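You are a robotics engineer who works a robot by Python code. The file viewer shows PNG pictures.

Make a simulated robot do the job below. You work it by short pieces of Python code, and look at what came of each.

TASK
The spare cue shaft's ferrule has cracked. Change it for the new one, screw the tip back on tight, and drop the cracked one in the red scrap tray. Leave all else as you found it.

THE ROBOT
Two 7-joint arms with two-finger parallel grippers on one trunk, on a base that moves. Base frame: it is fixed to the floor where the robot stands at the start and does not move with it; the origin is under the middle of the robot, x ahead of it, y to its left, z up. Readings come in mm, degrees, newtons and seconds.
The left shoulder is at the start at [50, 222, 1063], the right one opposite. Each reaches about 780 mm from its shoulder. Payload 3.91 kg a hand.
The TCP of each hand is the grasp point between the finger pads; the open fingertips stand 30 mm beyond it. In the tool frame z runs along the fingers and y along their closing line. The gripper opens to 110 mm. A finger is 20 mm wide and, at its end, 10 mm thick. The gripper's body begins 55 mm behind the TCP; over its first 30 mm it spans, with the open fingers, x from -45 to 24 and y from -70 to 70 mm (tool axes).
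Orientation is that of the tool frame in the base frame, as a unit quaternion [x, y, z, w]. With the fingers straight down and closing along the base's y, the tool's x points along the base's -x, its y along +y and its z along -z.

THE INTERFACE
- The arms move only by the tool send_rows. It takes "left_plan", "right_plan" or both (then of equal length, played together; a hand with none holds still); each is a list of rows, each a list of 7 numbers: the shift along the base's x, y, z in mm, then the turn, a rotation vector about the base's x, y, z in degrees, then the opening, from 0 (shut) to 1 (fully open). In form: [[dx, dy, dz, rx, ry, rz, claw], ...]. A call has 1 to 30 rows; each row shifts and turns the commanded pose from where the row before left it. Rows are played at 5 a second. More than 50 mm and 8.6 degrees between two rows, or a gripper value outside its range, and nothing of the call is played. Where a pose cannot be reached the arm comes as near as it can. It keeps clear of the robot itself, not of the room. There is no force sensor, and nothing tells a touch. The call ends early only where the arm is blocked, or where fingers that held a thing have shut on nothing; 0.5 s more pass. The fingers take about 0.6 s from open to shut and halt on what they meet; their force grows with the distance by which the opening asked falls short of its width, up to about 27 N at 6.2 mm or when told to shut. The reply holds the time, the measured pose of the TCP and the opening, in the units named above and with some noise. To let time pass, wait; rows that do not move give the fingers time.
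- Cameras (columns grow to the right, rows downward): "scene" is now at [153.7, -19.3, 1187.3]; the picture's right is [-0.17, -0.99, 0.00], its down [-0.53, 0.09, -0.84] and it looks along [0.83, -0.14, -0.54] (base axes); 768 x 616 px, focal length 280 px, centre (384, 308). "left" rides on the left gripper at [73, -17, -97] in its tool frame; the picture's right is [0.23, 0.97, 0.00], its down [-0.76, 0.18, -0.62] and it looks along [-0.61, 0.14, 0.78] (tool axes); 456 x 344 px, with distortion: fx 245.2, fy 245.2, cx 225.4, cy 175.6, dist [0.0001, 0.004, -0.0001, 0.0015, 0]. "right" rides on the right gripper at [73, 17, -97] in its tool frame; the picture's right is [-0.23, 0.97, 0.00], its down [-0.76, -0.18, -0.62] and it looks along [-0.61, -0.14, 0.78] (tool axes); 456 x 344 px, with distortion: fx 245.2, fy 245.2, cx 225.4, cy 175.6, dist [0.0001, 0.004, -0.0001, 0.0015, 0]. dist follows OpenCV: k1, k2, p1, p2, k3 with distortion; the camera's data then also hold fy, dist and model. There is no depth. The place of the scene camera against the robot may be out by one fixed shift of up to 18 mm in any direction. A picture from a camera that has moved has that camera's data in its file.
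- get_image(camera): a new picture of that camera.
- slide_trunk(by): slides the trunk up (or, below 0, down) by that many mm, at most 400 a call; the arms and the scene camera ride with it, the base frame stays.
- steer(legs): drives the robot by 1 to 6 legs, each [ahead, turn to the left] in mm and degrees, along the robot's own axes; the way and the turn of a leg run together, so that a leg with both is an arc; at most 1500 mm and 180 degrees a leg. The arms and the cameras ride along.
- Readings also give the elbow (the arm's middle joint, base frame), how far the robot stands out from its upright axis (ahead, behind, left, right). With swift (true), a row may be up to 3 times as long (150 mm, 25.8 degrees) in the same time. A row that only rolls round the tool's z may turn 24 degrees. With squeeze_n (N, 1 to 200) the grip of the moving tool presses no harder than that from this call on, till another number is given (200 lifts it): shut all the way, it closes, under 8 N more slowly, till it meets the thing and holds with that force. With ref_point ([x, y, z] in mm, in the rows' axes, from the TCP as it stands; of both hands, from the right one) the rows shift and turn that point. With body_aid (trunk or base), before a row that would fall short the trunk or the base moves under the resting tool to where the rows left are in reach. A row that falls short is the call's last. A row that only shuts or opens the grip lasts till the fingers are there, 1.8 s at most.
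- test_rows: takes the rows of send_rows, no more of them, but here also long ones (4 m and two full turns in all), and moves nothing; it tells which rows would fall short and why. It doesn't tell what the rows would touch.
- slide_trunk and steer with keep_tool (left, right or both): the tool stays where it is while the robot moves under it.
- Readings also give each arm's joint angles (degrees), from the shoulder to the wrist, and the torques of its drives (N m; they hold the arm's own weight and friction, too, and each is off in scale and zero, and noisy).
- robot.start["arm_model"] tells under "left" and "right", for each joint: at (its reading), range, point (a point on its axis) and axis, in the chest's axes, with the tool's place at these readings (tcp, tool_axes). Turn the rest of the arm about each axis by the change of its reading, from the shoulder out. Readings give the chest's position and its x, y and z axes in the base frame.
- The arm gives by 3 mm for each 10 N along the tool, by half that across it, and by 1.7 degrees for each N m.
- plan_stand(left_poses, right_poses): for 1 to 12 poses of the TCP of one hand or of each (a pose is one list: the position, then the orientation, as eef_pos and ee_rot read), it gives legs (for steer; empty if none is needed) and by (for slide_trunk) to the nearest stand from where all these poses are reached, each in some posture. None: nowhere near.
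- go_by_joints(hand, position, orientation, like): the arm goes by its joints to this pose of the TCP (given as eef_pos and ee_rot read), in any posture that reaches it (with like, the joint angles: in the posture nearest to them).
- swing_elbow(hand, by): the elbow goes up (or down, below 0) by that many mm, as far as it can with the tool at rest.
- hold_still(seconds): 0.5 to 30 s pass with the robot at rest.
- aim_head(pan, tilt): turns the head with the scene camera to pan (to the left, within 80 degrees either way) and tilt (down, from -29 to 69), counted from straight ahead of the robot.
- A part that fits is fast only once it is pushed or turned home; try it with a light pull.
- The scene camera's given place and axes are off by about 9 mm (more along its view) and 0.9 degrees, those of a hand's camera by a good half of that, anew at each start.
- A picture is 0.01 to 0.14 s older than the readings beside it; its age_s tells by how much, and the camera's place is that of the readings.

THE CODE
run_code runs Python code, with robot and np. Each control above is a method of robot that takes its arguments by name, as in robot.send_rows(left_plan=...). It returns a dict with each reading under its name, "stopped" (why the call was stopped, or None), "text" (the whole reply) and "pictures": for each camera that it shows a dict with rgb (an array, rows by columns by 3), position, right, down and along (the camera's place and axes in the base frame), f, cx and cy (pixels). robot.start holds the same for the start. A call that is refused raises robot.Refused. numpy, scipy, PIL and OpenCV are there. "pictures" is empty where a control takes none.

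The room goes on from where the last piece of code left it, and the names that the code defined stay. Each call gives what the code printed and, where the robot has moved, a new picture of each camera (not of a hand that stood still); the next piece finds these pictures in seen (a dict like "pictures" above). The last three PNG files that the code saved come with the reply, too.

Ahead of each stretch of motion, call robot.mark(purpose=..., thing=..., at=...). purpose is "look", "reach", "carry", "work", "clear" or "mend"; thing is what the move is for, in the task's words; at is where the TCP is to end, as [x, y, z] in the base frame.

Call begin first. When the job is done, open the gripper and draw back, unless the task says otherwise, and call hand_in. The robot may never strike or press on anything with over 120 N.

Request:
begin()

```text
The code runs in /workdir/runs/start0.
t: 0.0
left_eef_pos: [506.6, 223.5, 1066.1]
left_ee_rot: [0.0, 1.0, 0.001, 0.001]
left_width: 109.7
left_joint angles: [104.7, 35.0, -75.7, 72.8, -84.5, 115.2, -139.5]
left_joint torques: [13.96, -0.95, 6.93, -0.49, 0.1, 0.03, 0.03]
left_elbow: [296.0, 378.1, 1131.2]
right_eef_pos: [317.2, -126.2, 1151.1]
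right_ee_rot: [0.001, 1.0, -0.001, -0.001]
right_width: 110.1
right_joint angles: [123.1, 34.7, -73.4, 102.7, -52.2, 115.2, -99.1]
right_joint torques: [9.45, -0.29, 4.48, -3.01, -0.09, 0.04, -0.19]
right_elbow: [259.2, -375.4, 1208.4]
trunk travel left (down, up): [-305.0, 178.0]
robot x, y, heading: [-1.7, -0.0, 0.1]
stands out: [554.0, 293.0, 446.0, 442.0]
chest position: [0.0, -0.7, 1061.6]
chest axes: [[1.0, 0.0, 0.0], [0.0, 1.0, 0.0], [0.0, 0.0, 1.0]]
head pan, tilt: [-9.6, 32.5]
at 0 s; pictures: scene, right, left
```

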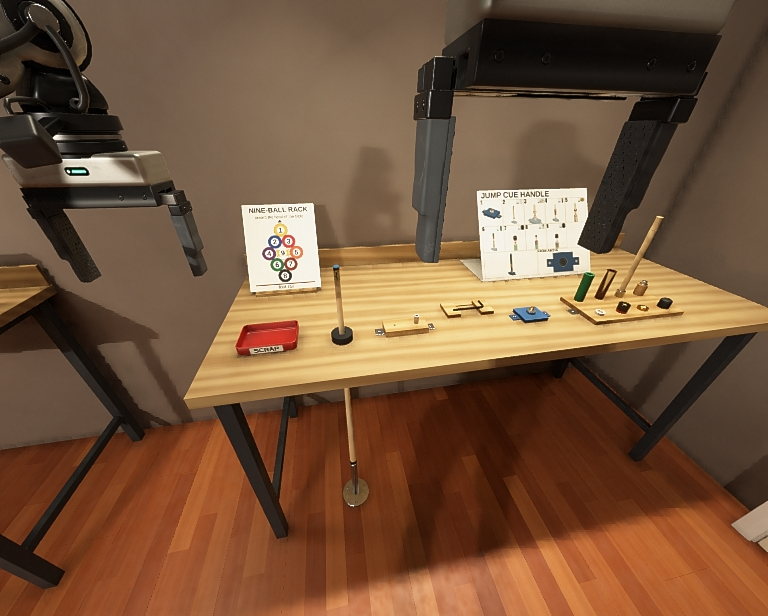

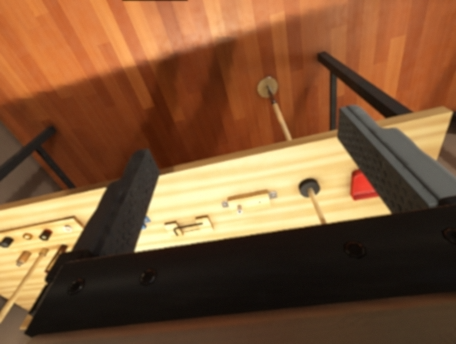

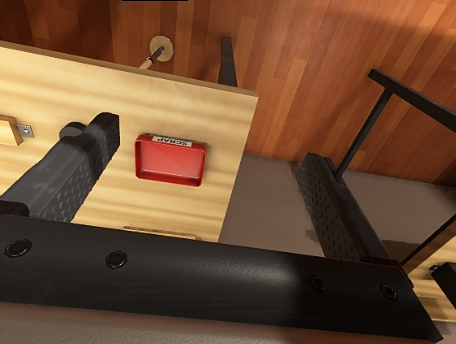

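```python
from PIL import Image
import cv2
S=robot.start
print(S.keys())
for k,p in S['pictures'].items():
    print(k,{a:(b if a!='rgb' else b.shape) for a,b in p.items()})
print(S['arm_model'])
def crop(p,box,s=6,name='c.png'):
    im=Image.fromarray(p['rgb']).crop(box)
    im=im.resize((im.width*s,im.height*s),Image.BICUBIC); im.save(name)
sc=S['pictures']['scene']
crop(sc,(300,250,510,370),6,'a.png')
crop(sc,(460,180,700,340),5,'b.png')
crop(S['pictures']['right'],(150,140,390,260),5,'c.png')
```

```text
dict_keys(['stopped', 'text', 't', 'left_eef_pos', 'left_ee_rot', 'left_width', 'left_joint angles', 'left_joint torques', 'left_elbow', 'right_eef_pos', 'right_ee_rot', 'right_width', 'right_joint angles', 'right_joint torques', 'right_elbow', 'trunk travel left (down, up)', 'robot x, y, heading', 'stands out', 'chest position', 'chest axes', 'head pan, tilt', 'pictures', 'arm_model'])
scene {'position': array([ 153.7,  -19.3, 1187.3]), 'right': array([-0.1676, -0.9859,  0.    ]), 'down': array([-0.5302,  0.0901, -0.8431]), 'along': array([ 0.8312, -0.1413, -0.5378]), 'f': 279.5, 'cx': 384.0, 'cy': 308.0, 'age_s': 0.037, 'rgb': (616, 768, 3)}
right {'position': array([ 244.9, -109.3, 1247.8]), 'right': array([2.290e-01, 9.734e-01, 2.000e-04]), 'down': array([ 0.7616, -0.1793,  0.6228]), 'along': array([ 0.6063, -0.1425, -0.7824]), 'f': 245.2, 'cx': 225.4, 'cy': 175.6, 'fy': 245.2, 'dist': array([ 0.0001,  0.004 , -0.0001,  0.0015,  0.    ]), 'model': 'radial', 'age_s': 0.051, 'rgb': (344, 456, 3)}
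left {'position': array([ 431.8,  206.6, 1163.5]), 'right': array([-2.267e-01,  9.739e-01, -3.000e-04]), 'down': array([0.761 , 0.1774, 0.6241]), 'along': array([ 0.6079,  0.1413, -0.7814]), 'f': 245.2, 'cx': 225.4, 'cy': 175.6, 'fy': 245.2, 'dist': array([ 0.0001,  0.004 , -0.0001,  0.0015,  0.    ]), 'model': 'radial', 'age_s': 0.049, 'rgb': (344, 456, 3)}
{'left': {'at': [104.73, 35.04, -75.67, 72.81, -84.53, 115.16, -139.5], 'range': [[-66.0, 170.0], [-23.0, 147.0], [-147.0, 147.0], [2.0, 144.0], [-164.0, 164.0], [-115.0, 115.0], [-172.0, 172.0]], 'point': [[50.0, 157.8, 0.0], [50.0, 222.2, 0.0], [120.7, 273.5, 18.6], [295.2, 377.2, 69.6], [370.9, 338.7, 110.5], [505.6, 223.5, 193.8], [505.6, 223.5, 138.8]], 'axis': [[0.0, -1.0, 0.0], [-0.2543, 0.0, 0.9671], [-0.7918, -0.5741, -0.2082], [0.3838, -0.2026, -0.9009], [-0.6879, 0.5881, -0.4253], [0.6498, 0.7601, 0.0], [-0.0001, 0.0001, 1.0]], 'slides': [False, False, False, False, False, False, False], 'tcp': [505.6, 223.5, 3.8], 'tool_axes': [[-1.0, 0.0004, -0.0001], [0.0004, 1.0, -0.0001], [0.0001, -0.0001, -1.0]]}, 'right': {'at': [123.06, 34.7, -73.41, 102.66, -52.16, 115.16, -99.1], 'range': [[-66.0, 170.0], [-23.0, 147.0], [-147.0, 147.0], [2.0, 144.0], [-164.0, 164.0], [-115.0, 115.0], [-172.0, 172.0]], 'point': [[50.0, -157.8, 0.0], [50.0, -222.2, 0.0], [111.5, -273.1, 40.0], [261.1, -375.9, 144.2], [289.1, -301.2, 194.5], [317.1, -126.2, 277.9], [317.1, -126.2, 222.9]], 'axis': [[0.0, -1.0, 0.0], [0.5455, 0.0, -0.8381], [0.689, -0.5694, 0.4484], [-0.659, -0.2347, 0.7146], [0.1432, 0.8935, 0.4255], [-0.9874, 0.1583, -0.0001], [0.0001, 0.0004, -1.0]], 'slides': [False, False, False, False, False, False, False], 'tcp': [317.1, -126.2, 87.9], 'tool_axes': [[-1.0, 0.0001, -0.0001], [0.0001, 1.0, 0.0004], [0.0001, 0.0004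, -1.0]]}}
at 0 s; pictures: a.png, b.png, c.png
```

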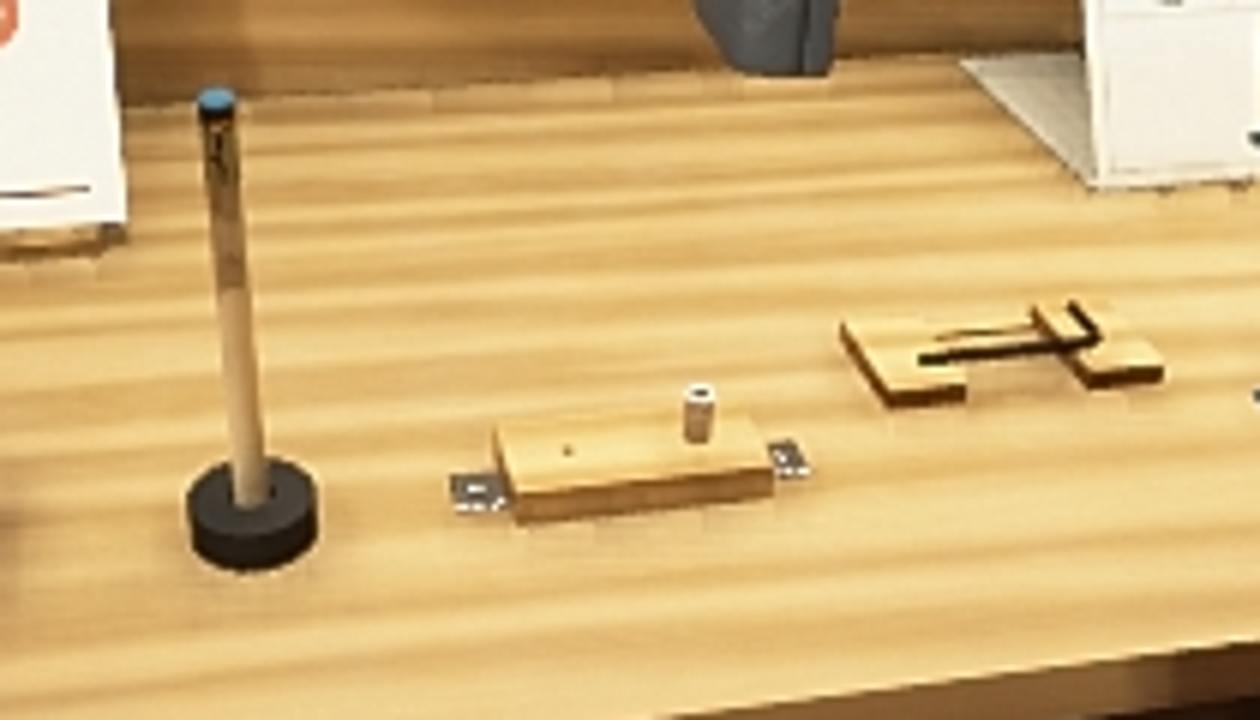

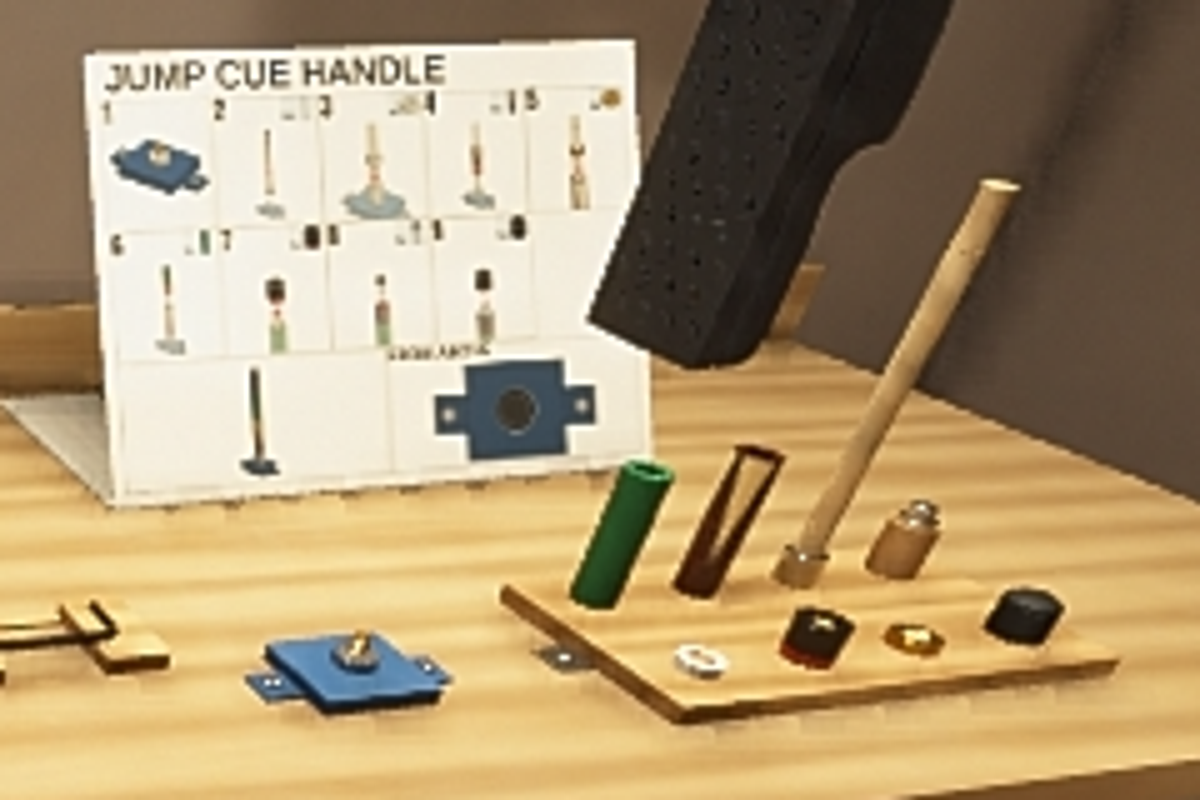

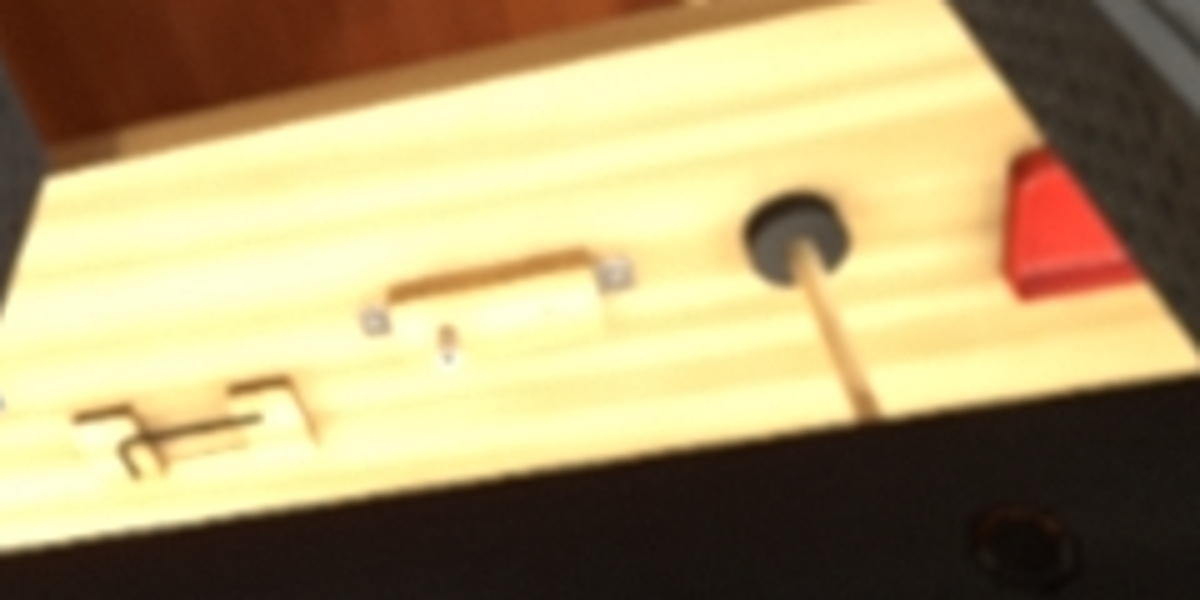

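```python
def ray(p,u,v):
    x=(u-p['cx'])/p['f']; y=(v-p['cy'])/p.get('fy',p['f'])
    if 'dist' in p:
        K=np.array([[p['f'],0,p['cx']],[0,p['fy'],p['cy']],[0,0,1.]])
        x,y=cv2.undistortPoints(np.array([[[u,v]]],float),K,np.array(p['dist'],float))[0,0]
    d=np.array(p['along'])+x*np.array(p['right'])+y*np.array(p['down'])
    return np.array(p['position'],float),d/np.linalg.norm(d)
def tri(*rs):
    A=np.zeros((3,3));b=np.zeros(3)
    for o,d in rs:
        M=np.eye(3)-np.outer(d,d);A+=M;b+=M@o
    X=np.linalg.solve(A,b)
    return X.round(1),[round(float(np.linalg.norm(np.cross(X-o,d))),1) for o,d in rs]
def onz(r,z):
    o,d=r; return (o+d*(z-o[2])/d[2]).round(1)
def proj(p,X):
    q=np.array(X,float)-p['position']; z=q@p['along']; x=q@p['right']/z; y=q@p['down']/z
    if 'dist' in p:
        k1,k2,p1,p2,k3=p['dist'];r2=x*x+y*y;k=1+k1*r2+k2*r2*r2
        x,y=x*k+2*p1*x*y+p2*(r2+2*x*x),y*k+p1*(r2+2*y*y)+2*p2*x*y
    return np.array([p['cx']+p['f']*x,p['cy']+p['f']*y])
R0=S['pictures']['right'];L0=S['pictures']['left']
print('collar top',tri(ray(sc,342,333),ray(R0,310,189)))
print('ferrule top',tri(ray(sc,416.5,315.3),ray(R0,239.6,211)))
print('tabL',tri(ray(sc,379.5,331.6),ray(R0,272.6,194.6),ray(L0,25,130)))
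print('tabR',tri(ray(sc,431.3,326.3),ray(R0,225,204)))
print('floor',tri(ray(sc,355.5,492),ray(R0,267,87),ray(L0,162,48)))
print('corner',tri(ray(sc,185,399),ray(R0,451,110),ray(L0,258,97)))
crop(L0,(0,20,260,220),5,'a.png')
crop(sc,(320,255,360,305),20,'b.png')
crop(sc,(310,370,400,520),6,'c.png')
```

```text
collar top (array([673.8,  -5.2, 799.2]), [6.7, 6.7])
ferrule top (array([ 692.1, -183.9,  815.9]), [7.5, 7.5])
tabL (array([715. , -96.4, 762.1]), [8.7, 7.6, 7.1])
tabR (array([ 695.3, -223.9,  777.4]), [9.3, 9.3])
floor (array([711.4,  -2.9, -16.6]), [8.1, 3.4, 11.2])
corner (array([565.1, 295.8, 758.9]), [3.2, 6.0, 4.3])
at 0 s; pictures: a.png, b.png, c.png
```

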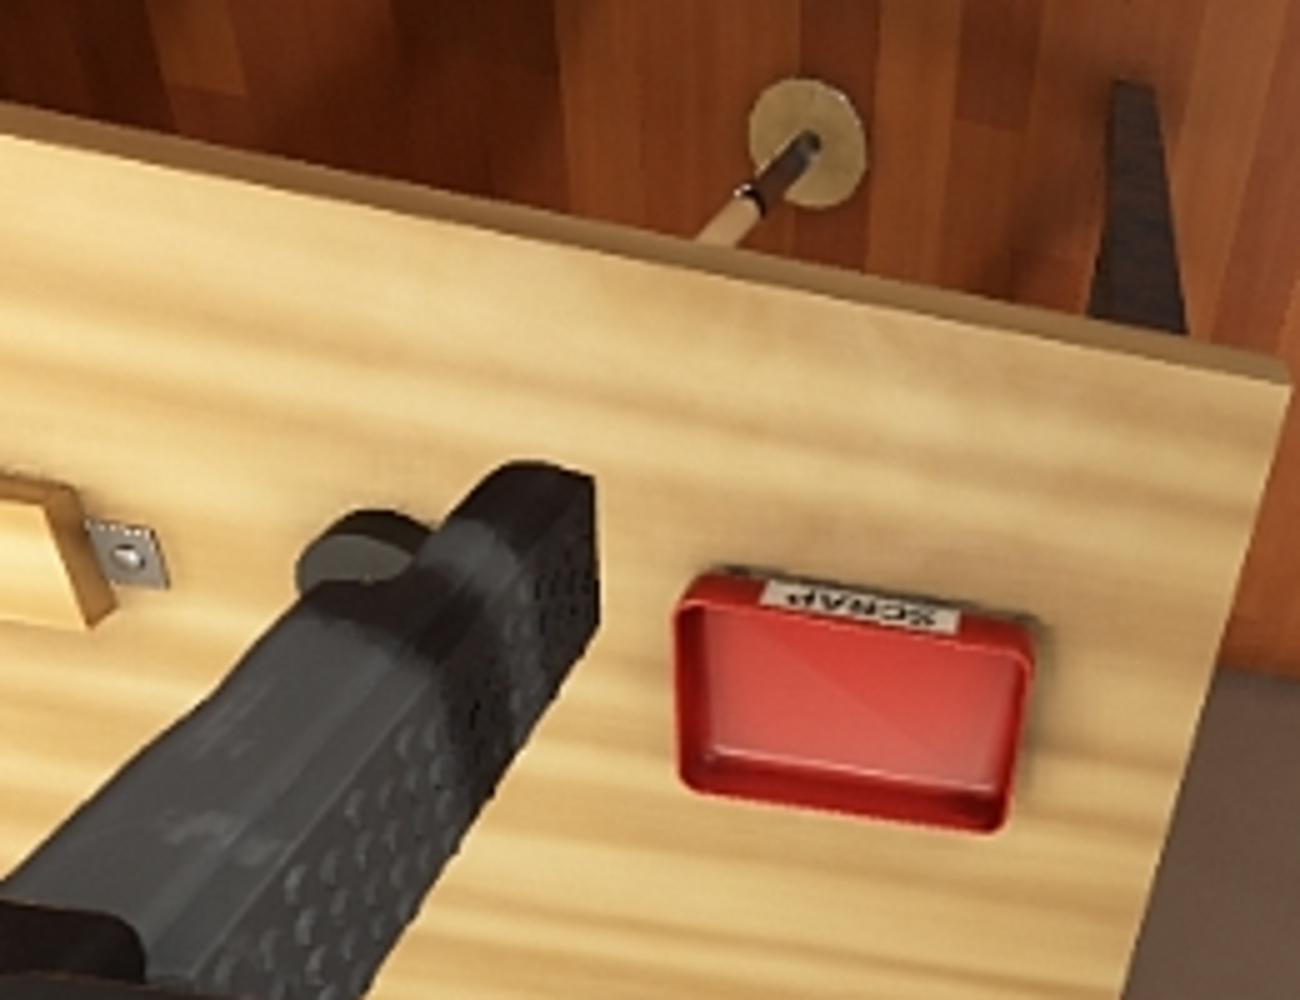

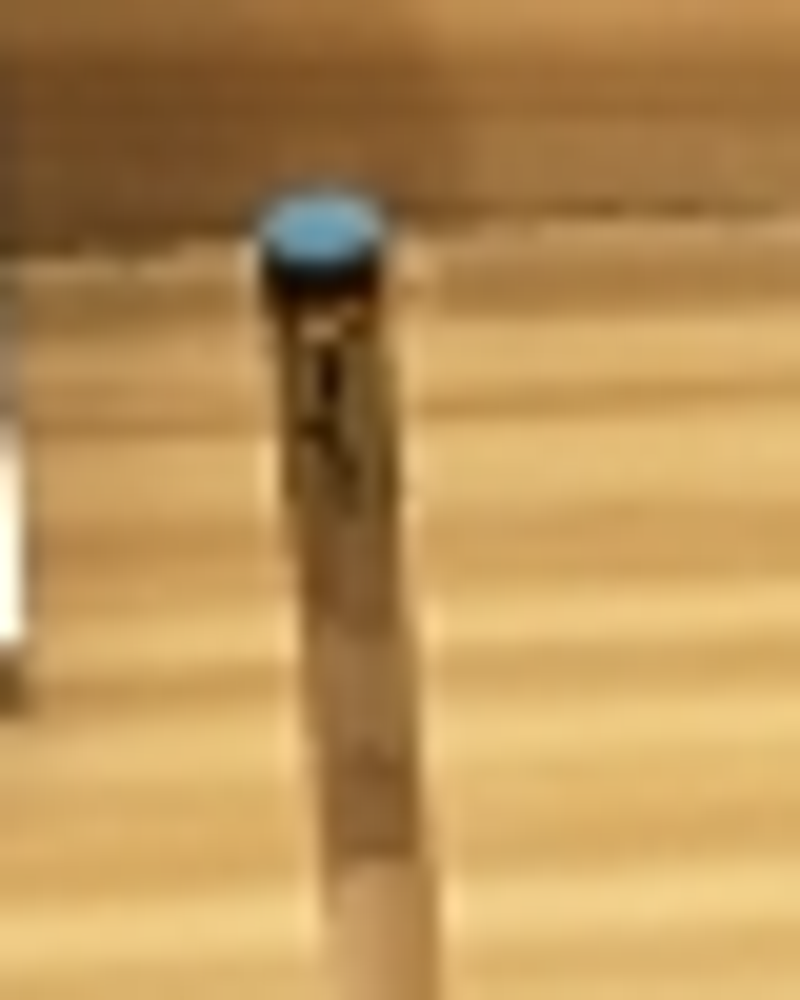

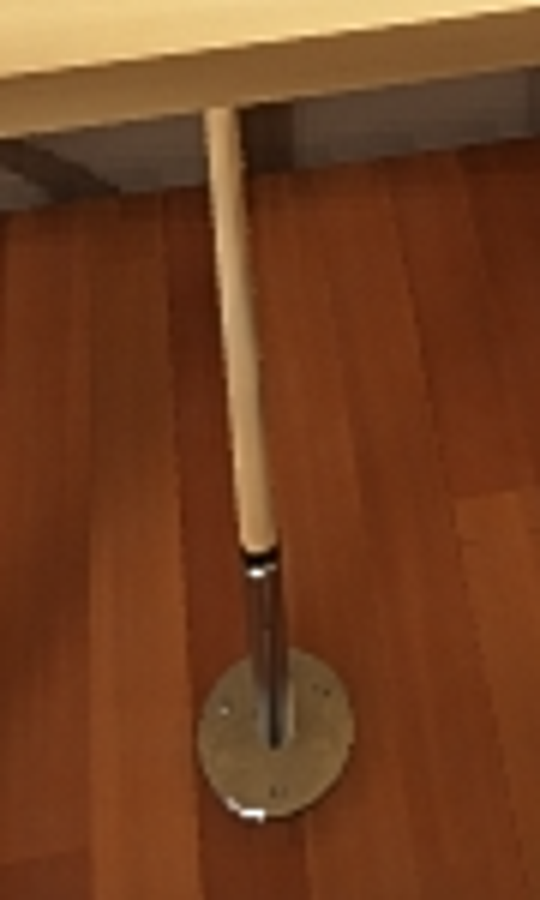

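```python
r=robot.get_image(camera='scene')
print({k:v for k,v in r.items() if k!='pictures'})
P=[]
for i in range(8):
    r=robot.get_image(camera='left'); p=r['pictures']['left']; P.append(np.r_[p['position'],p['along']])
print(np.array(P))
o,d=ray(sc,336.1,266.6)
for x in (690,705,720): print(o+d*(x-o[0])/d[0])
for n,(u,v,z) in dict(collar=(342,333,780),sign_l=(249,296,760),sign_r=(321,290,760),back=(370,265,760),tray=(268,336,775),fer=(416.3,323,778),hole=(394.6,325,778),edge1=(185,399,760),edge2=(600,344,760),sign2=(481,281,760)).items(): print(n,onz(ray(sc,u,v),z))
o,d=ray(sc,313,204)
for x in (900,930,960): print(o+d*(x-o[0])/d[0])
q=[0,1,0,0]
print(robot.plan_stand(left_poses=[[705,0,950]+q,[705,0,1020]+q,[715,-195,815]+q,[700,150,830]+q],right_poses=[[705,0,950]+q,[705,0,1020]+q]))
```

```text
{'stopped': None, 'text': 'taken', 'taken': ''}
[[ 4.3180e+02  2.0660e+02  1.1635e+03  6.0790e-01  1.4130e-01 -7.8140e-01]
 [ 4.3180e+02  2.0660e+02  1.1635e+03  6.0790e-01  1.4130e-01 -7.8140e-01]
 [ 4.3180e+02  2.0660e+02  1.1635e+03  6.0790e-01  1.4130e-01 -7.8140e-01]
 [ 4.3180e+02  2.0660e+02  1.1635e+03  6.0790e-01  1.4130e-01 -7.8140e-01]
 [ 4.3180e+02  2.0660e+02  1.1635e+03  6.0790e-01  1.4130e-01 -7.8140e-01]
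 [ 4.3180e+02  2.0660e+02  1.1635e+03  6.0790e-01  1.4130e-01 -7.8140e-01]
 [ 4.3180e+02  2.0660e+02  1.1635e+03  6.0790e-01  1.4130e-01 -7.8140e-01]
 [ 4.3180e+02  2.0660e+02  1.1635e+03  6.0790e-01  1.4130e-01 -7.8140e-01]]
[690.         -11.11924847 951.3293838 ]
[705.         -10.89043759 944.7294225 ]
[720.         -10.66162671 938.1294612 ]
collar [691.   -9.4 780. ]
sign_l [950.1 262.7 760. ]
sign_r [951.8  47.1 760. ]
back [1118.2 -130.1  760. ]
tray [715.3 164.2 775. ]
fer [ 703.6 -195.1  778. ]
hole [ 704.4 -139.6  778. ]
edge1 [562.9 291.1 760. ]
edge2 [ 572.4 -608.7  760. ]
sign2 [ 925.5 -480.1  760. ]
[ 900.           33.38947185 1031.15803348]
[ 930.           35.50749966 1024.88139005]
[ 960.           37.62552747 1018.60474661]
{'stopped': None, 'text': 'legs: [[0.0, -11.3], [382.4, 0.0], [0.0, 11.3]]\nby: 0.0', 'legs': [[0.0, -11.3], [382.4, 0.0], [0.0, 11.3]], 'by': 0.0, 'pictures': {}}
at 0 s; pictures: scene
```

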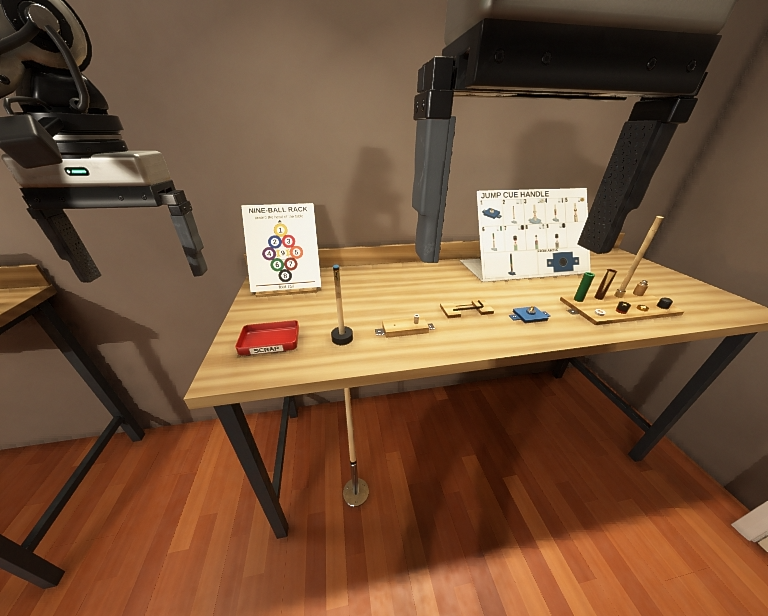

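```python
from scipy.spatial.transform import Rotation as Rot
from scipy.optimize import least_squares
AM=S['arm_model']
def fk(h,q):
    m=AM[h];R=np.eye(3);t=np.zeros(3);pts=[]
    for i in range(7):
        a=np.array(m['axis'][i]);p=np.array(m['point'][i]);pts.append(R@p+t)
        Ri=Rot.from_rotvec(a/np.linalg.norm(a)*np.radians(q[i]-m['at'][i])).as_matrix()
        t=t+R@(p-Ri@p);R=R@Ri
    return R@np.array(m['tcp'])+t,R@np.array(m['tool_axes']).T,pts
DOWN=np.diag([-1.,1,-1])
def Rz(a): return Rot.from_euler('z',a,degrees=True).as_matrix()
def ik(h,P,R,q0,marg=3):
    rg=np.array(AM[h]['range']);lo=rg[:,0]+marg;hi=rg[:,1]-marg
    lo[6]=-500;hi[6]=500
    def f(q):
        p,r,_=fk(h,q);return np.r_[p-P,300*Rot.from_matrix(r@R.T).as_rotvec(),0.01*(q-q0)[:6]]
    s=least_squares(f,np.clip(q0,lo+.1,hi-.1),bounds=(lo,hi));return s.x.round(0),round(np.linalg.norm(s.fun[:6]),1),fk(h,s.x)[2][3].round()
for L,a in [(280,-10),(300,-12),(320,-14),(300,-18)]:
    ar=np.radians(a);b=np.array([L*np.sin(ar)/ar,L*(1-np.cos(ar))/ar,1062]);Rb=Rz(a);print(L,a,b, 'L',b+Rb@[506,223,4],'R',b+Rb@[317,-126,88])
    for h,P in [('left',[700,-5,950]),('left',[700,-5,1020]),('left',[705,-195,815]),('left',[705,-195,950]),('left',[705,160,830]),('right',[700,-5,965]),('right',[700,-5,1030])]:
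        print(' ',h,P,ik(h,Rb.T@(np.array(P)-b),Rb.T@DOWN,np.array(AM[h]['at'])))
```

```text
280 -10 [ 278.58061561  -24.37264574 1062.        ] L [ 815.61688226  107.37350528 1066.        ] R [ 568.88500293 -203.50489494 1150.        ]
  left [700, -5, 950] (array([ 92.,  31., -78., 104., -85., 103., -96.]), np.float64(0.0), array([316., 357.,  14.]))
  left [700, -5, 1020] (array([ 99.,  28., -73.,  99., -78., 109., -96.]), np.float64(0.0), array([317., 346.,  49.]))
  left [705, -195, 815] (array([ 81.,  -6., -89.,  66., -99.,  88., -98.]), np.float64(0.0), array([341., 173., -45.]))
  left [705, -195, 950] (array([ 95.,  -6., -81.,  65., -89., 100., -98.]), np.float64(0.0), array([342., 169.,  29.]))
  left [705, 160, 830] (array([  80.,   62.,  -87.,  117.,  -96.,   87., -116.]), np.float64(0.0), array([203., 477., -25.]))
  right [700, -5, 965] (array([ 105.,   -3.,  -91.,   75.,  -75.,   92., -111.]), np.float64(0.0), array([ 336., -186.,   78.]))
  right [700, -5, 1030] (array([ 112.,   -5.,  -88.,   69.,  -69.,   98., -114.]), np.float64(0.0), array([ 323., -179.,  111.]))
300 -12 [ 297.81155988  -31.30125625 1062.        ] L [ 839.11855291   81.62234316 1066.        ] R [ 581.68747627 -220.45585994 1150.        ]
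  left [700, -5, 950] (array([ 92.,  35., -77., 111., -83., 103., -91.]), np.float64(0.0), array([304., 378.,  13.]))
  left [700, -5, 1020] (array([ 99.,  33., -72., 106., -76., 109., -91.]), np.float64(0.0), array([306., 367.,  48.]))
  left [705, -195, 815] (array([ 81.,  -1., -89.,  75., -99.,  89., -92.]), np.float64(0.0), array([344., 199., -48.]))
  left [705, -195, 950] (array([ 94.,  -1., -80.,  74., -88., 100., -92.]), np.float64(0.0), array([346., 195.,  26.]))
  left [705, 160, 830] (array([  81.,   69.,  -89.,  123.,  -96.,   86., -114.]), np.float64(0.0), array([174., 493., -19.]))
  right [700, -5, 965] (array([ 106.,   -6.,  -91.,   77.,  -74.,   91., -109.]), np.float64(0.0), array([ 333., -174.,   81.]))
  right [700, -5, 1030] (array([ 113.,   -7.,  -87.,   71.,  -69.,   97., -112.]), np.float64(0.0), array([ 320., -168.,  114.]))
320 -14 [ 316.82522491  -38.90124612 1062.        ] L [ 861.74344512   55.06222166 1066.        ] R [ 593.92681129 -237.84774854 1150.        ]
  left [700, -5, 950] (array([ 92.,  40., -76., 118., -82., 103., -87.]), np.float64(0.0), array([291., 397.,  13.]))
  left [700, -5, 1020] (array([ 99.,  37., -71., 112., -73., 109., -87.]), np.float64(0.0), array([294., 387.,  47.]))
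  left [705, -195, 815] (array([  80.,    4.,  -89.,   84., -100.,   89.,  -86.]), np.float64(0.0), array([344., 222., -50.]))
  left [705, -195, 950] (array([ 94.,   3., -80.,  83., -88., 101., -86.]), np.float64(0.0), array([347., 218.,  23.]))
  left [705, 160, 830] (array([  82.,   76.,  -91.,  129.,  -97.,   85., -112.]), np.float64(0.0), array([142., 506., -13.]))
  right [700, -5, 965] (array([ 107.,   -8.,  -90.,   79.,  -73.,   91., -107.]), np.float64(0.0), array([ 330., -161.,   83.]))
  right [700, -5, 1030] (array([ 113.,   -9.,  -86.,   73.,  -68.,   97., -110.]), np.float64(0.0), array([ 316., -156.,  117.]))
300 -18 [ 295.08949293  -46.73758418 1062.        ] L [ 845.23487992    8.9854198  1066.        ] R [ 557.6382673  -264.52909245 1150.        ]
  left [700, -5, 950] (array([ 92.,  47., -76., 118., -82., 103., -90.]), np.float64(0.0), array([268., 426.,  12.]))
  left [700, -5, 1020] (array([ 99.,  44., -71., 112., -73., 110., -89.]), np.float64(0.0), array([273., 415.,  43.]))
  left [705, -195, 815] (array([  80.,   11.,  -88.,   86., -100.,   89.,  -87.]), np.float64(0.0), array([342., 259., -50.]))
  left [705, -195, 950] (array([ 93.,  10., -80.,  85., -88., 101., -86.]), np.float64(0.0), array([346., 254.,  21.]))
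  left [705, 160, 830] (array([  83.,   82.,  -92.,  127.,  -96.,   84., -116.]), np.float64(0.0), array([112., 514.,  -8.]))
  right [700, -5, 965] (array([ 107.,  -17.,  -91.,   66.,  -72.,   91., -115.]), np.float64(0.0), array([ 317., -118.,   82.]))
  right [700, -5, 1030] (array([ 114.,  -18.,  -87.,   60.,  -67.,   97., -118.]), np.float64(0.0), array([ 302., -112.,  115.]))
at 0 s; pictures: none, as the robot has not moved
```

```python
LOG=[]
def show(r):
    print(r['text']); LOG.append(r)
robot.mark(purpose='reach',thing='tip of the spare cue shaft',at=[584,-205,1150])
r=robot.steer(legs=[[295,-10]]);show(r)
```

```text
t: 2.3
left_eef_pos: [830.1, 110.1, 1066.2]
left_ee_rot: [0.085, 0.996, 0.001, -0.001]
left_width: 109.7
left_joint angles: [104.7, 35.0, -75.7, 72.8, -84.5, 115.2, -139.5]
left_joint torques: [13.64, -0.58, 6.6, -0.93, 0.06, 0.06, 0.05]
left_elbow: [649.0, 297.3, 1130.7]
right_eef_pos: [583.8, -202.7, 1150.6]
right_ee_rot: [0.085, 0.996, 0.0, 0.0]
right_width: 110.1
right_joint angles: [123.1, 34.7, -73.4, 102.7, -52.2, 115.2, -99.1]
right_joint torques: [9.27, -0.16, 4.12, -2.6, -0.11, 0.14, -0.13]
right_elbow: [488.8, -437.6, 1206.7]
trunk travel left (down, up): [-305.0, 178.0]
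robot x, y, heading: [295.6, -23.8, -9.9]
stands out: [554.0, 293.0, 446.0, 442.0]
chest position: [293.1, -23.7, 1062.7]
chest axes: [[0.9858, -0.1681, -0.0001], [0.1681, 0.9858, -0.0001], [0.0002, 0.0, 1.0]]
head pan, tilt: [-9.6, 32.5]
at 2 s; pictures: scene, right, left
```

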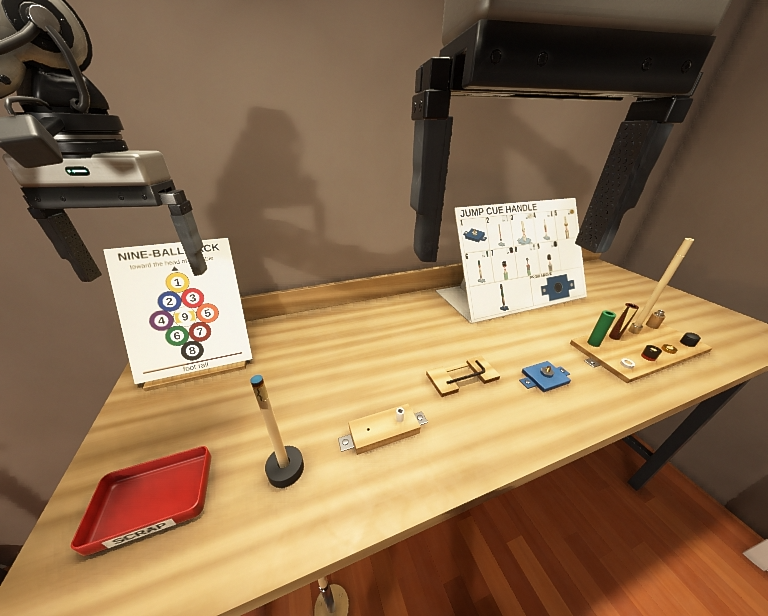

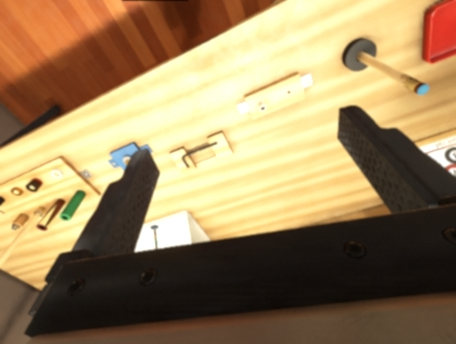

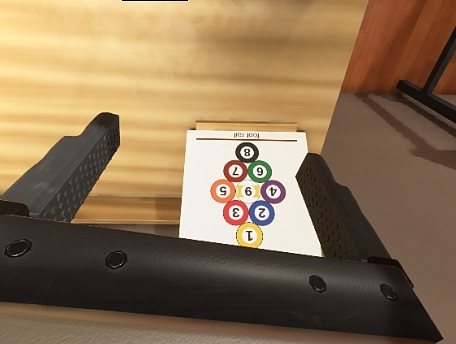

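```python
V1=dict(seen)
s1=V1['scene'];R1=V1['right']
crop(s1,(235,365,315,495),9,'a.png')
crop(s1,(330,395,440,465),11,'b.png')
crop(R1,(230,25,450,130),6,'c.png')
```

```text
at 2 s; pictures: a.png, b.png, c.png
```

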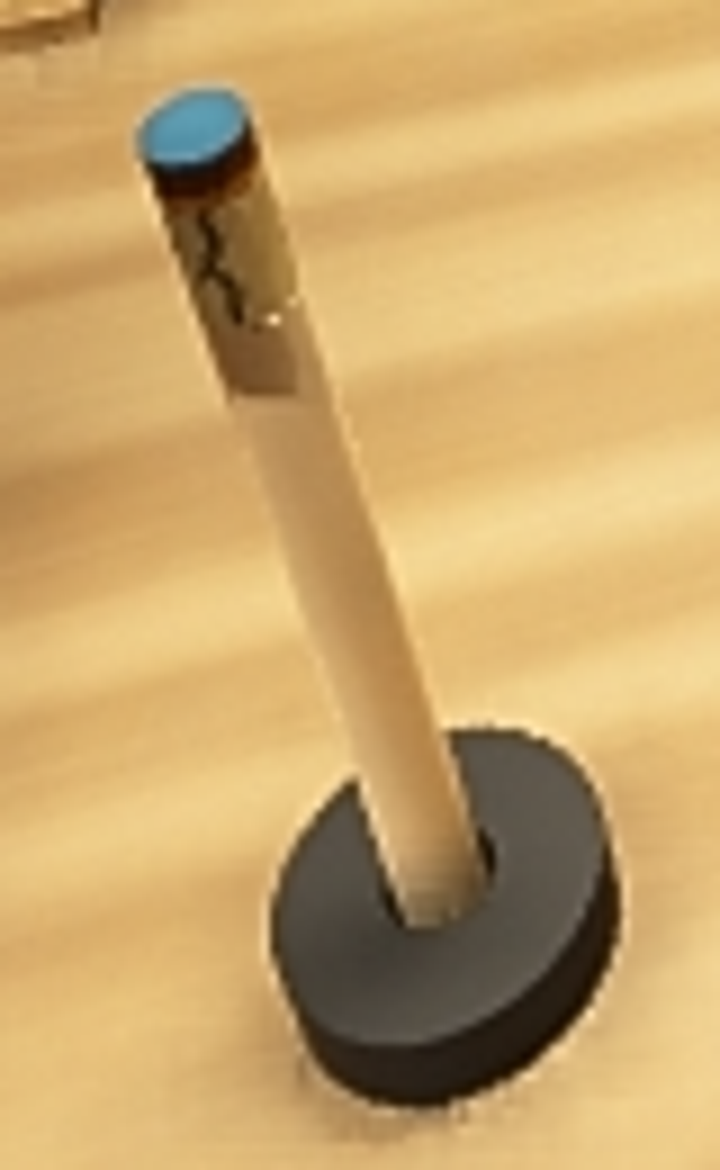

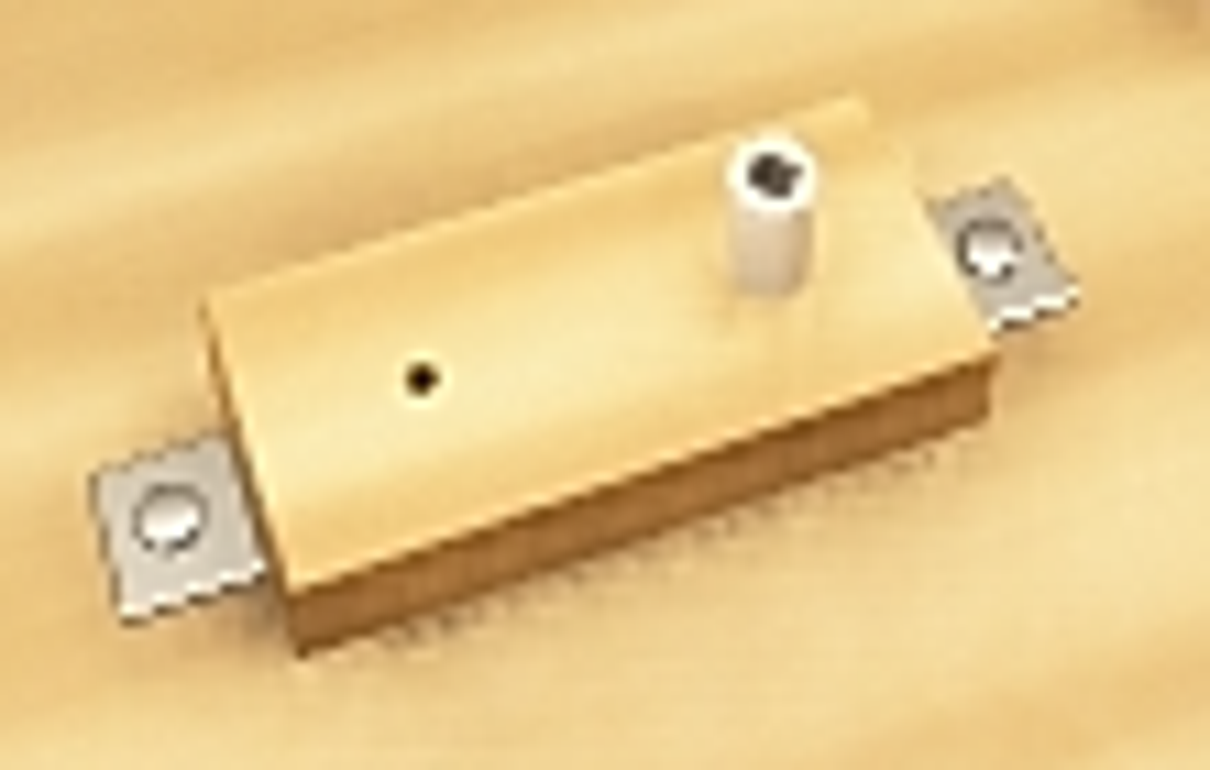

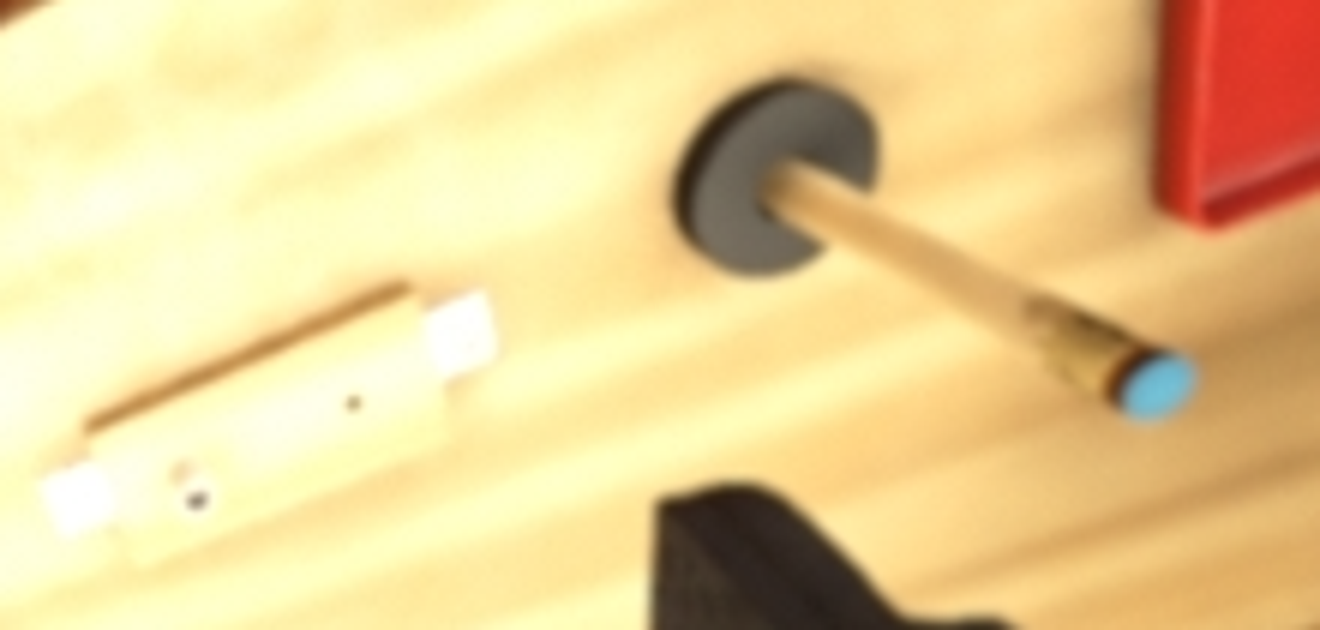

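```python
OBS=[] # (camname, pic, pointname, u, v)
def ob(c,p,**k):
    for n,(u,v) in k.items(): OBS.append((c,p,n,u,v))
ob('scene',sc,tip=(336.1,266.6),collar=(342.1,333.2),fer=(416.6,315.5),hole=(394.6,325.1),tabL=(379.5,331.6),tabR=(431.3,326.3),corner=(185,399))
ob('scene',s1,tip=(235+194/9,365+128/9),collar=(235+441/9,365+886/9),fer=(330+772/11,395+174/11),hole=(330+421/11,395+378/11),tabL=(330+168/11,395+518/11),tabR=(330+990/11,395+248/11))
ob('right',R0,collar=(309.8,188.8),fer=(239.7,211),tabL=(272.8,194.6),tabR=(225,204.2))
ob('right',R1,tip=(230+1158/6,25+386/6),collar=(230+783/6,25+184/6),fer=(230+197/6,25+499/6),hole=(230+353/6,25+403/6))
ob('left',L0,tabL=(25.2,131.2),corner=(258,97))
def corr(p,e):
    q=dict(p);Rm=np.array([p['right'],p['down'],p['along']]).T
    q['position']=p['position']+Rm@e[:3];Rm=Rm@Rot.from_rotvec(np.radians(e[3:6])).as_matrix()
    q['right'],q['down'],q['along']=Rm.T;return q
def ba(OBS,pr=True):
    names=sorted({o[2] for o in OBS});cams=['scene','right','left'];pics=[]
    for o in OBS:
        if not any(o[1] is p for p in pics): pics.append(o[1])
    pi=[[o[1] is p for p in pics].index(True) for o in OBS]
    X0=[tri(*[ray(o[1],o[3],o[4]) for o in OBS if o[2]==n])[0] for n in names]
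    n=len(names)
    def f(x):
        X=x[:3*n].reshape(n,3);E=x[3*n:3*n+18].reshape(3,6);N=x[3*n+18:].reshape(-1,6);res=[]
        for o,i in zip(OBS,pi): res+=list((proj(corr(o[1],E[cams.index(o[0])]+N[i]),X[names.index(o[2])])-o[3:5])/0.35)
        res+=list((E/np.array([[8,8,10,.6,.6,.6],[3,3,4,.35,.35,.35],[3,3,4,.35,.35,.35]])).ravel())
        res+=list((N/np.array([.7,.7,.7,.07,.07,.07])).ravel())
        res+=list((X[names.index('tip')]-X[names.index('collar')])[:2]/0.5)
        res+=[(X[names.index('tabL')]-X[names.index('tabR')])[2]/0.3]
        return res
    s=least_squares(f,np.r_[np.ravel(X0),np.zeros(18+6*len(pics))]);x=s.x
    sd=np.sqrt(np.diag(np.linalg.inv(s.jac.T@s.jac)))
    X=dict(zip(names,x[:3*n].reshape(n,3)));E=dict(zip(cams,x[3*n:3*n+18].reshape(3,6)))
    if pr:
        print('chi2',2*s.cost,len(s.fun)-len(x))
        for i,k in enumerate(names): print(k,X[k].round(1),sd[3*i:3*i+3].round(1))
        for k in E: print(k,E[k].round(2))
    return X,E
np.set_printoptions(suppress=True,linewidth=150)
X,E=ba(OBS)
s1c=corr(s1,E['scene'])
T=X['tip'];toc=s1c['position']-T;toc[2]=0;toc/=np.linalg.norm(toc);side=np.array([-toc[1],toc[0],0])
for dz in (0,2,4,6,8,10,12,30,35,40): print(dz,((proj(s1c,T+6.5*toc-[0,0,dz])-[235,365])*9).round())
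print([((proj(s1c,T+k*side-[0,0,2])-[235,365])*9).round() for k in (-6.5,6.5)])
```

```text
chi2 22.052954032974295 28
collar [706.9   1.3 775.6] [3.2 2.9 3.9]
corner [566.1 300.5 759.1] [4.  3.9 6.3]
fer [ 722.9 -187.   798.7] [3.3 2.7 3.9]
hole [ 721.8 -131.2  775.8] [3.3 2.8 4. ]
tabL [722.4 -92.5 758.7] [3.3 2.8 3.8]
tabR [ 726.8 -228.9  758.7] [3.2 2.9 3.8]
tip [706.6   1.4 950.2] [3.2 2.9 3.2]
scene [-9.35 -3.37  1.4   0.33 -0.26 -0.89]
right [-4.34  3.1   0.34  0.01 -0.06  0.03]
left [ 2.95 -1.55  2.59  0.14  0.45  0.17]
0 [203. 161.]
2 [206. 172.]
4 [210. 183.]
6 [214. 194.]
8 [217. 205.]
10 [221. 216.]
12 [224. 227.]
30 [255. 322.]
35 [264. 347.]
40 [272. 372.]
[array([141., 159.]), array([249., 118.])]
at 2 s; pictures: none, as the robot has not moved
```

```python
from PIL import ImageDraw
def pose(r,h): return np.array(r[h+'_eef_pos'],float),Rot.from_quat(r[h+'_ee_rot']).as_matrix()
def overlay(p,box,s,pts=(),lines=(),name='a.png',gain=1,rgb=None,gam=1):
    a=(p['rgb'] if rgb is None else rgb).astype(float);a=np.clip(255*(a/255)**gam*gain,0,255).astype(np.uint8)
    im=Image.fromarray(a).crop(box);im=im.resize((im.width*s,im.height*s),Image.BICUBIC);d=ImageDraw.Draw(im)
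    g=lambda X:tuple((proj(p,X)-box[:2])*s)
    for X_ in pts:
        u,v=g(X_);d.ellipse([u-3,v-3,u+3,v+3],fill=(255,0,0))
    for l in lines: d.line([g(x) for x in l],fill=(0,255,0),width=1)
    if name: im.save(name)
    return im
Pl,Rl=pose(LOG[-1],'left')
t=lambda v:Pl+Rl@np.array(v,float)
overlay(s1c,(0,60,240,300),5,pts=[t([73,-17,-97]),t([10,55,30]),t([-10,55,30]),t([10,-55,30]),t([-10,-55,30])],lines=[[t([24,70,-55]),t([24,-70,-55]),t([-45,-70,-55]),t([-45,70,-55]),t([24,70,-55])]],gam=.6)
Pr,Rr=pose(LOG[-1],'right');t2=lambda v:Pr+Rr@np.array(v,float)
overlay(corr(R1,E['right']),(0,0,456,344),3,lines=[[t2([10,s*55,-30]),t2([10,s*55,30]),t2([-10,s*55,30]),t2([-10,s*55,-30])] for s in (-1,1)],name='b.png',gam=.6)
overlay(corr(V1['left'],E['left']),(0,0,456,344),3,lines=[[t([10,s*55,-30]),t([10,s*55,30]),t([-10,s*55,30]),t([-10,s*55,-30])] for s in (-1,1)],name='c.png',gam=.6)
for h in ('left','right'):
  for r_,V in ((S,S['pictures']),(LOG[-1],V1)):
    P_,R_=pose(r_,h);p=V[h];print(h,R_.T@(p['position']-P_),(R_.T@np.array([p['right'],p['down'],p['along']]).T).T.round(4).tolist())
```

```text
left [ 74.60501699 -16.70501699 -97.58301003] [[0.2267, 0.9739, 0.0018], [-0.7622, 0.1786, -0.6222], [-0.6063, 0.1397, 0.7829]]
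left [ 73.99291634 -16.26147384 -97.76994835] [[0.2275, 0.9737, 0.0015], [-0.7598, 0.1785, -0.6251], [-0.609, 0.1411, 0.7805]]
right [ 72.52675052  16.56188461 -96.58863513] [[-0.227, 0.9739, -0.0026], [-0.7607, -0.179, -0.624], [-0.6081, -0.1397, 0.7815]]
right [ 71.01601906  18.23005861 -96.8       ] [[-0.2252, 0.9742, -0.0007], [-0.7613, -0.1764, -0.624], [-0.6082, -0.1399, 0.7813]]
at 2 s; pictures: a.png, b.png, c.png
```

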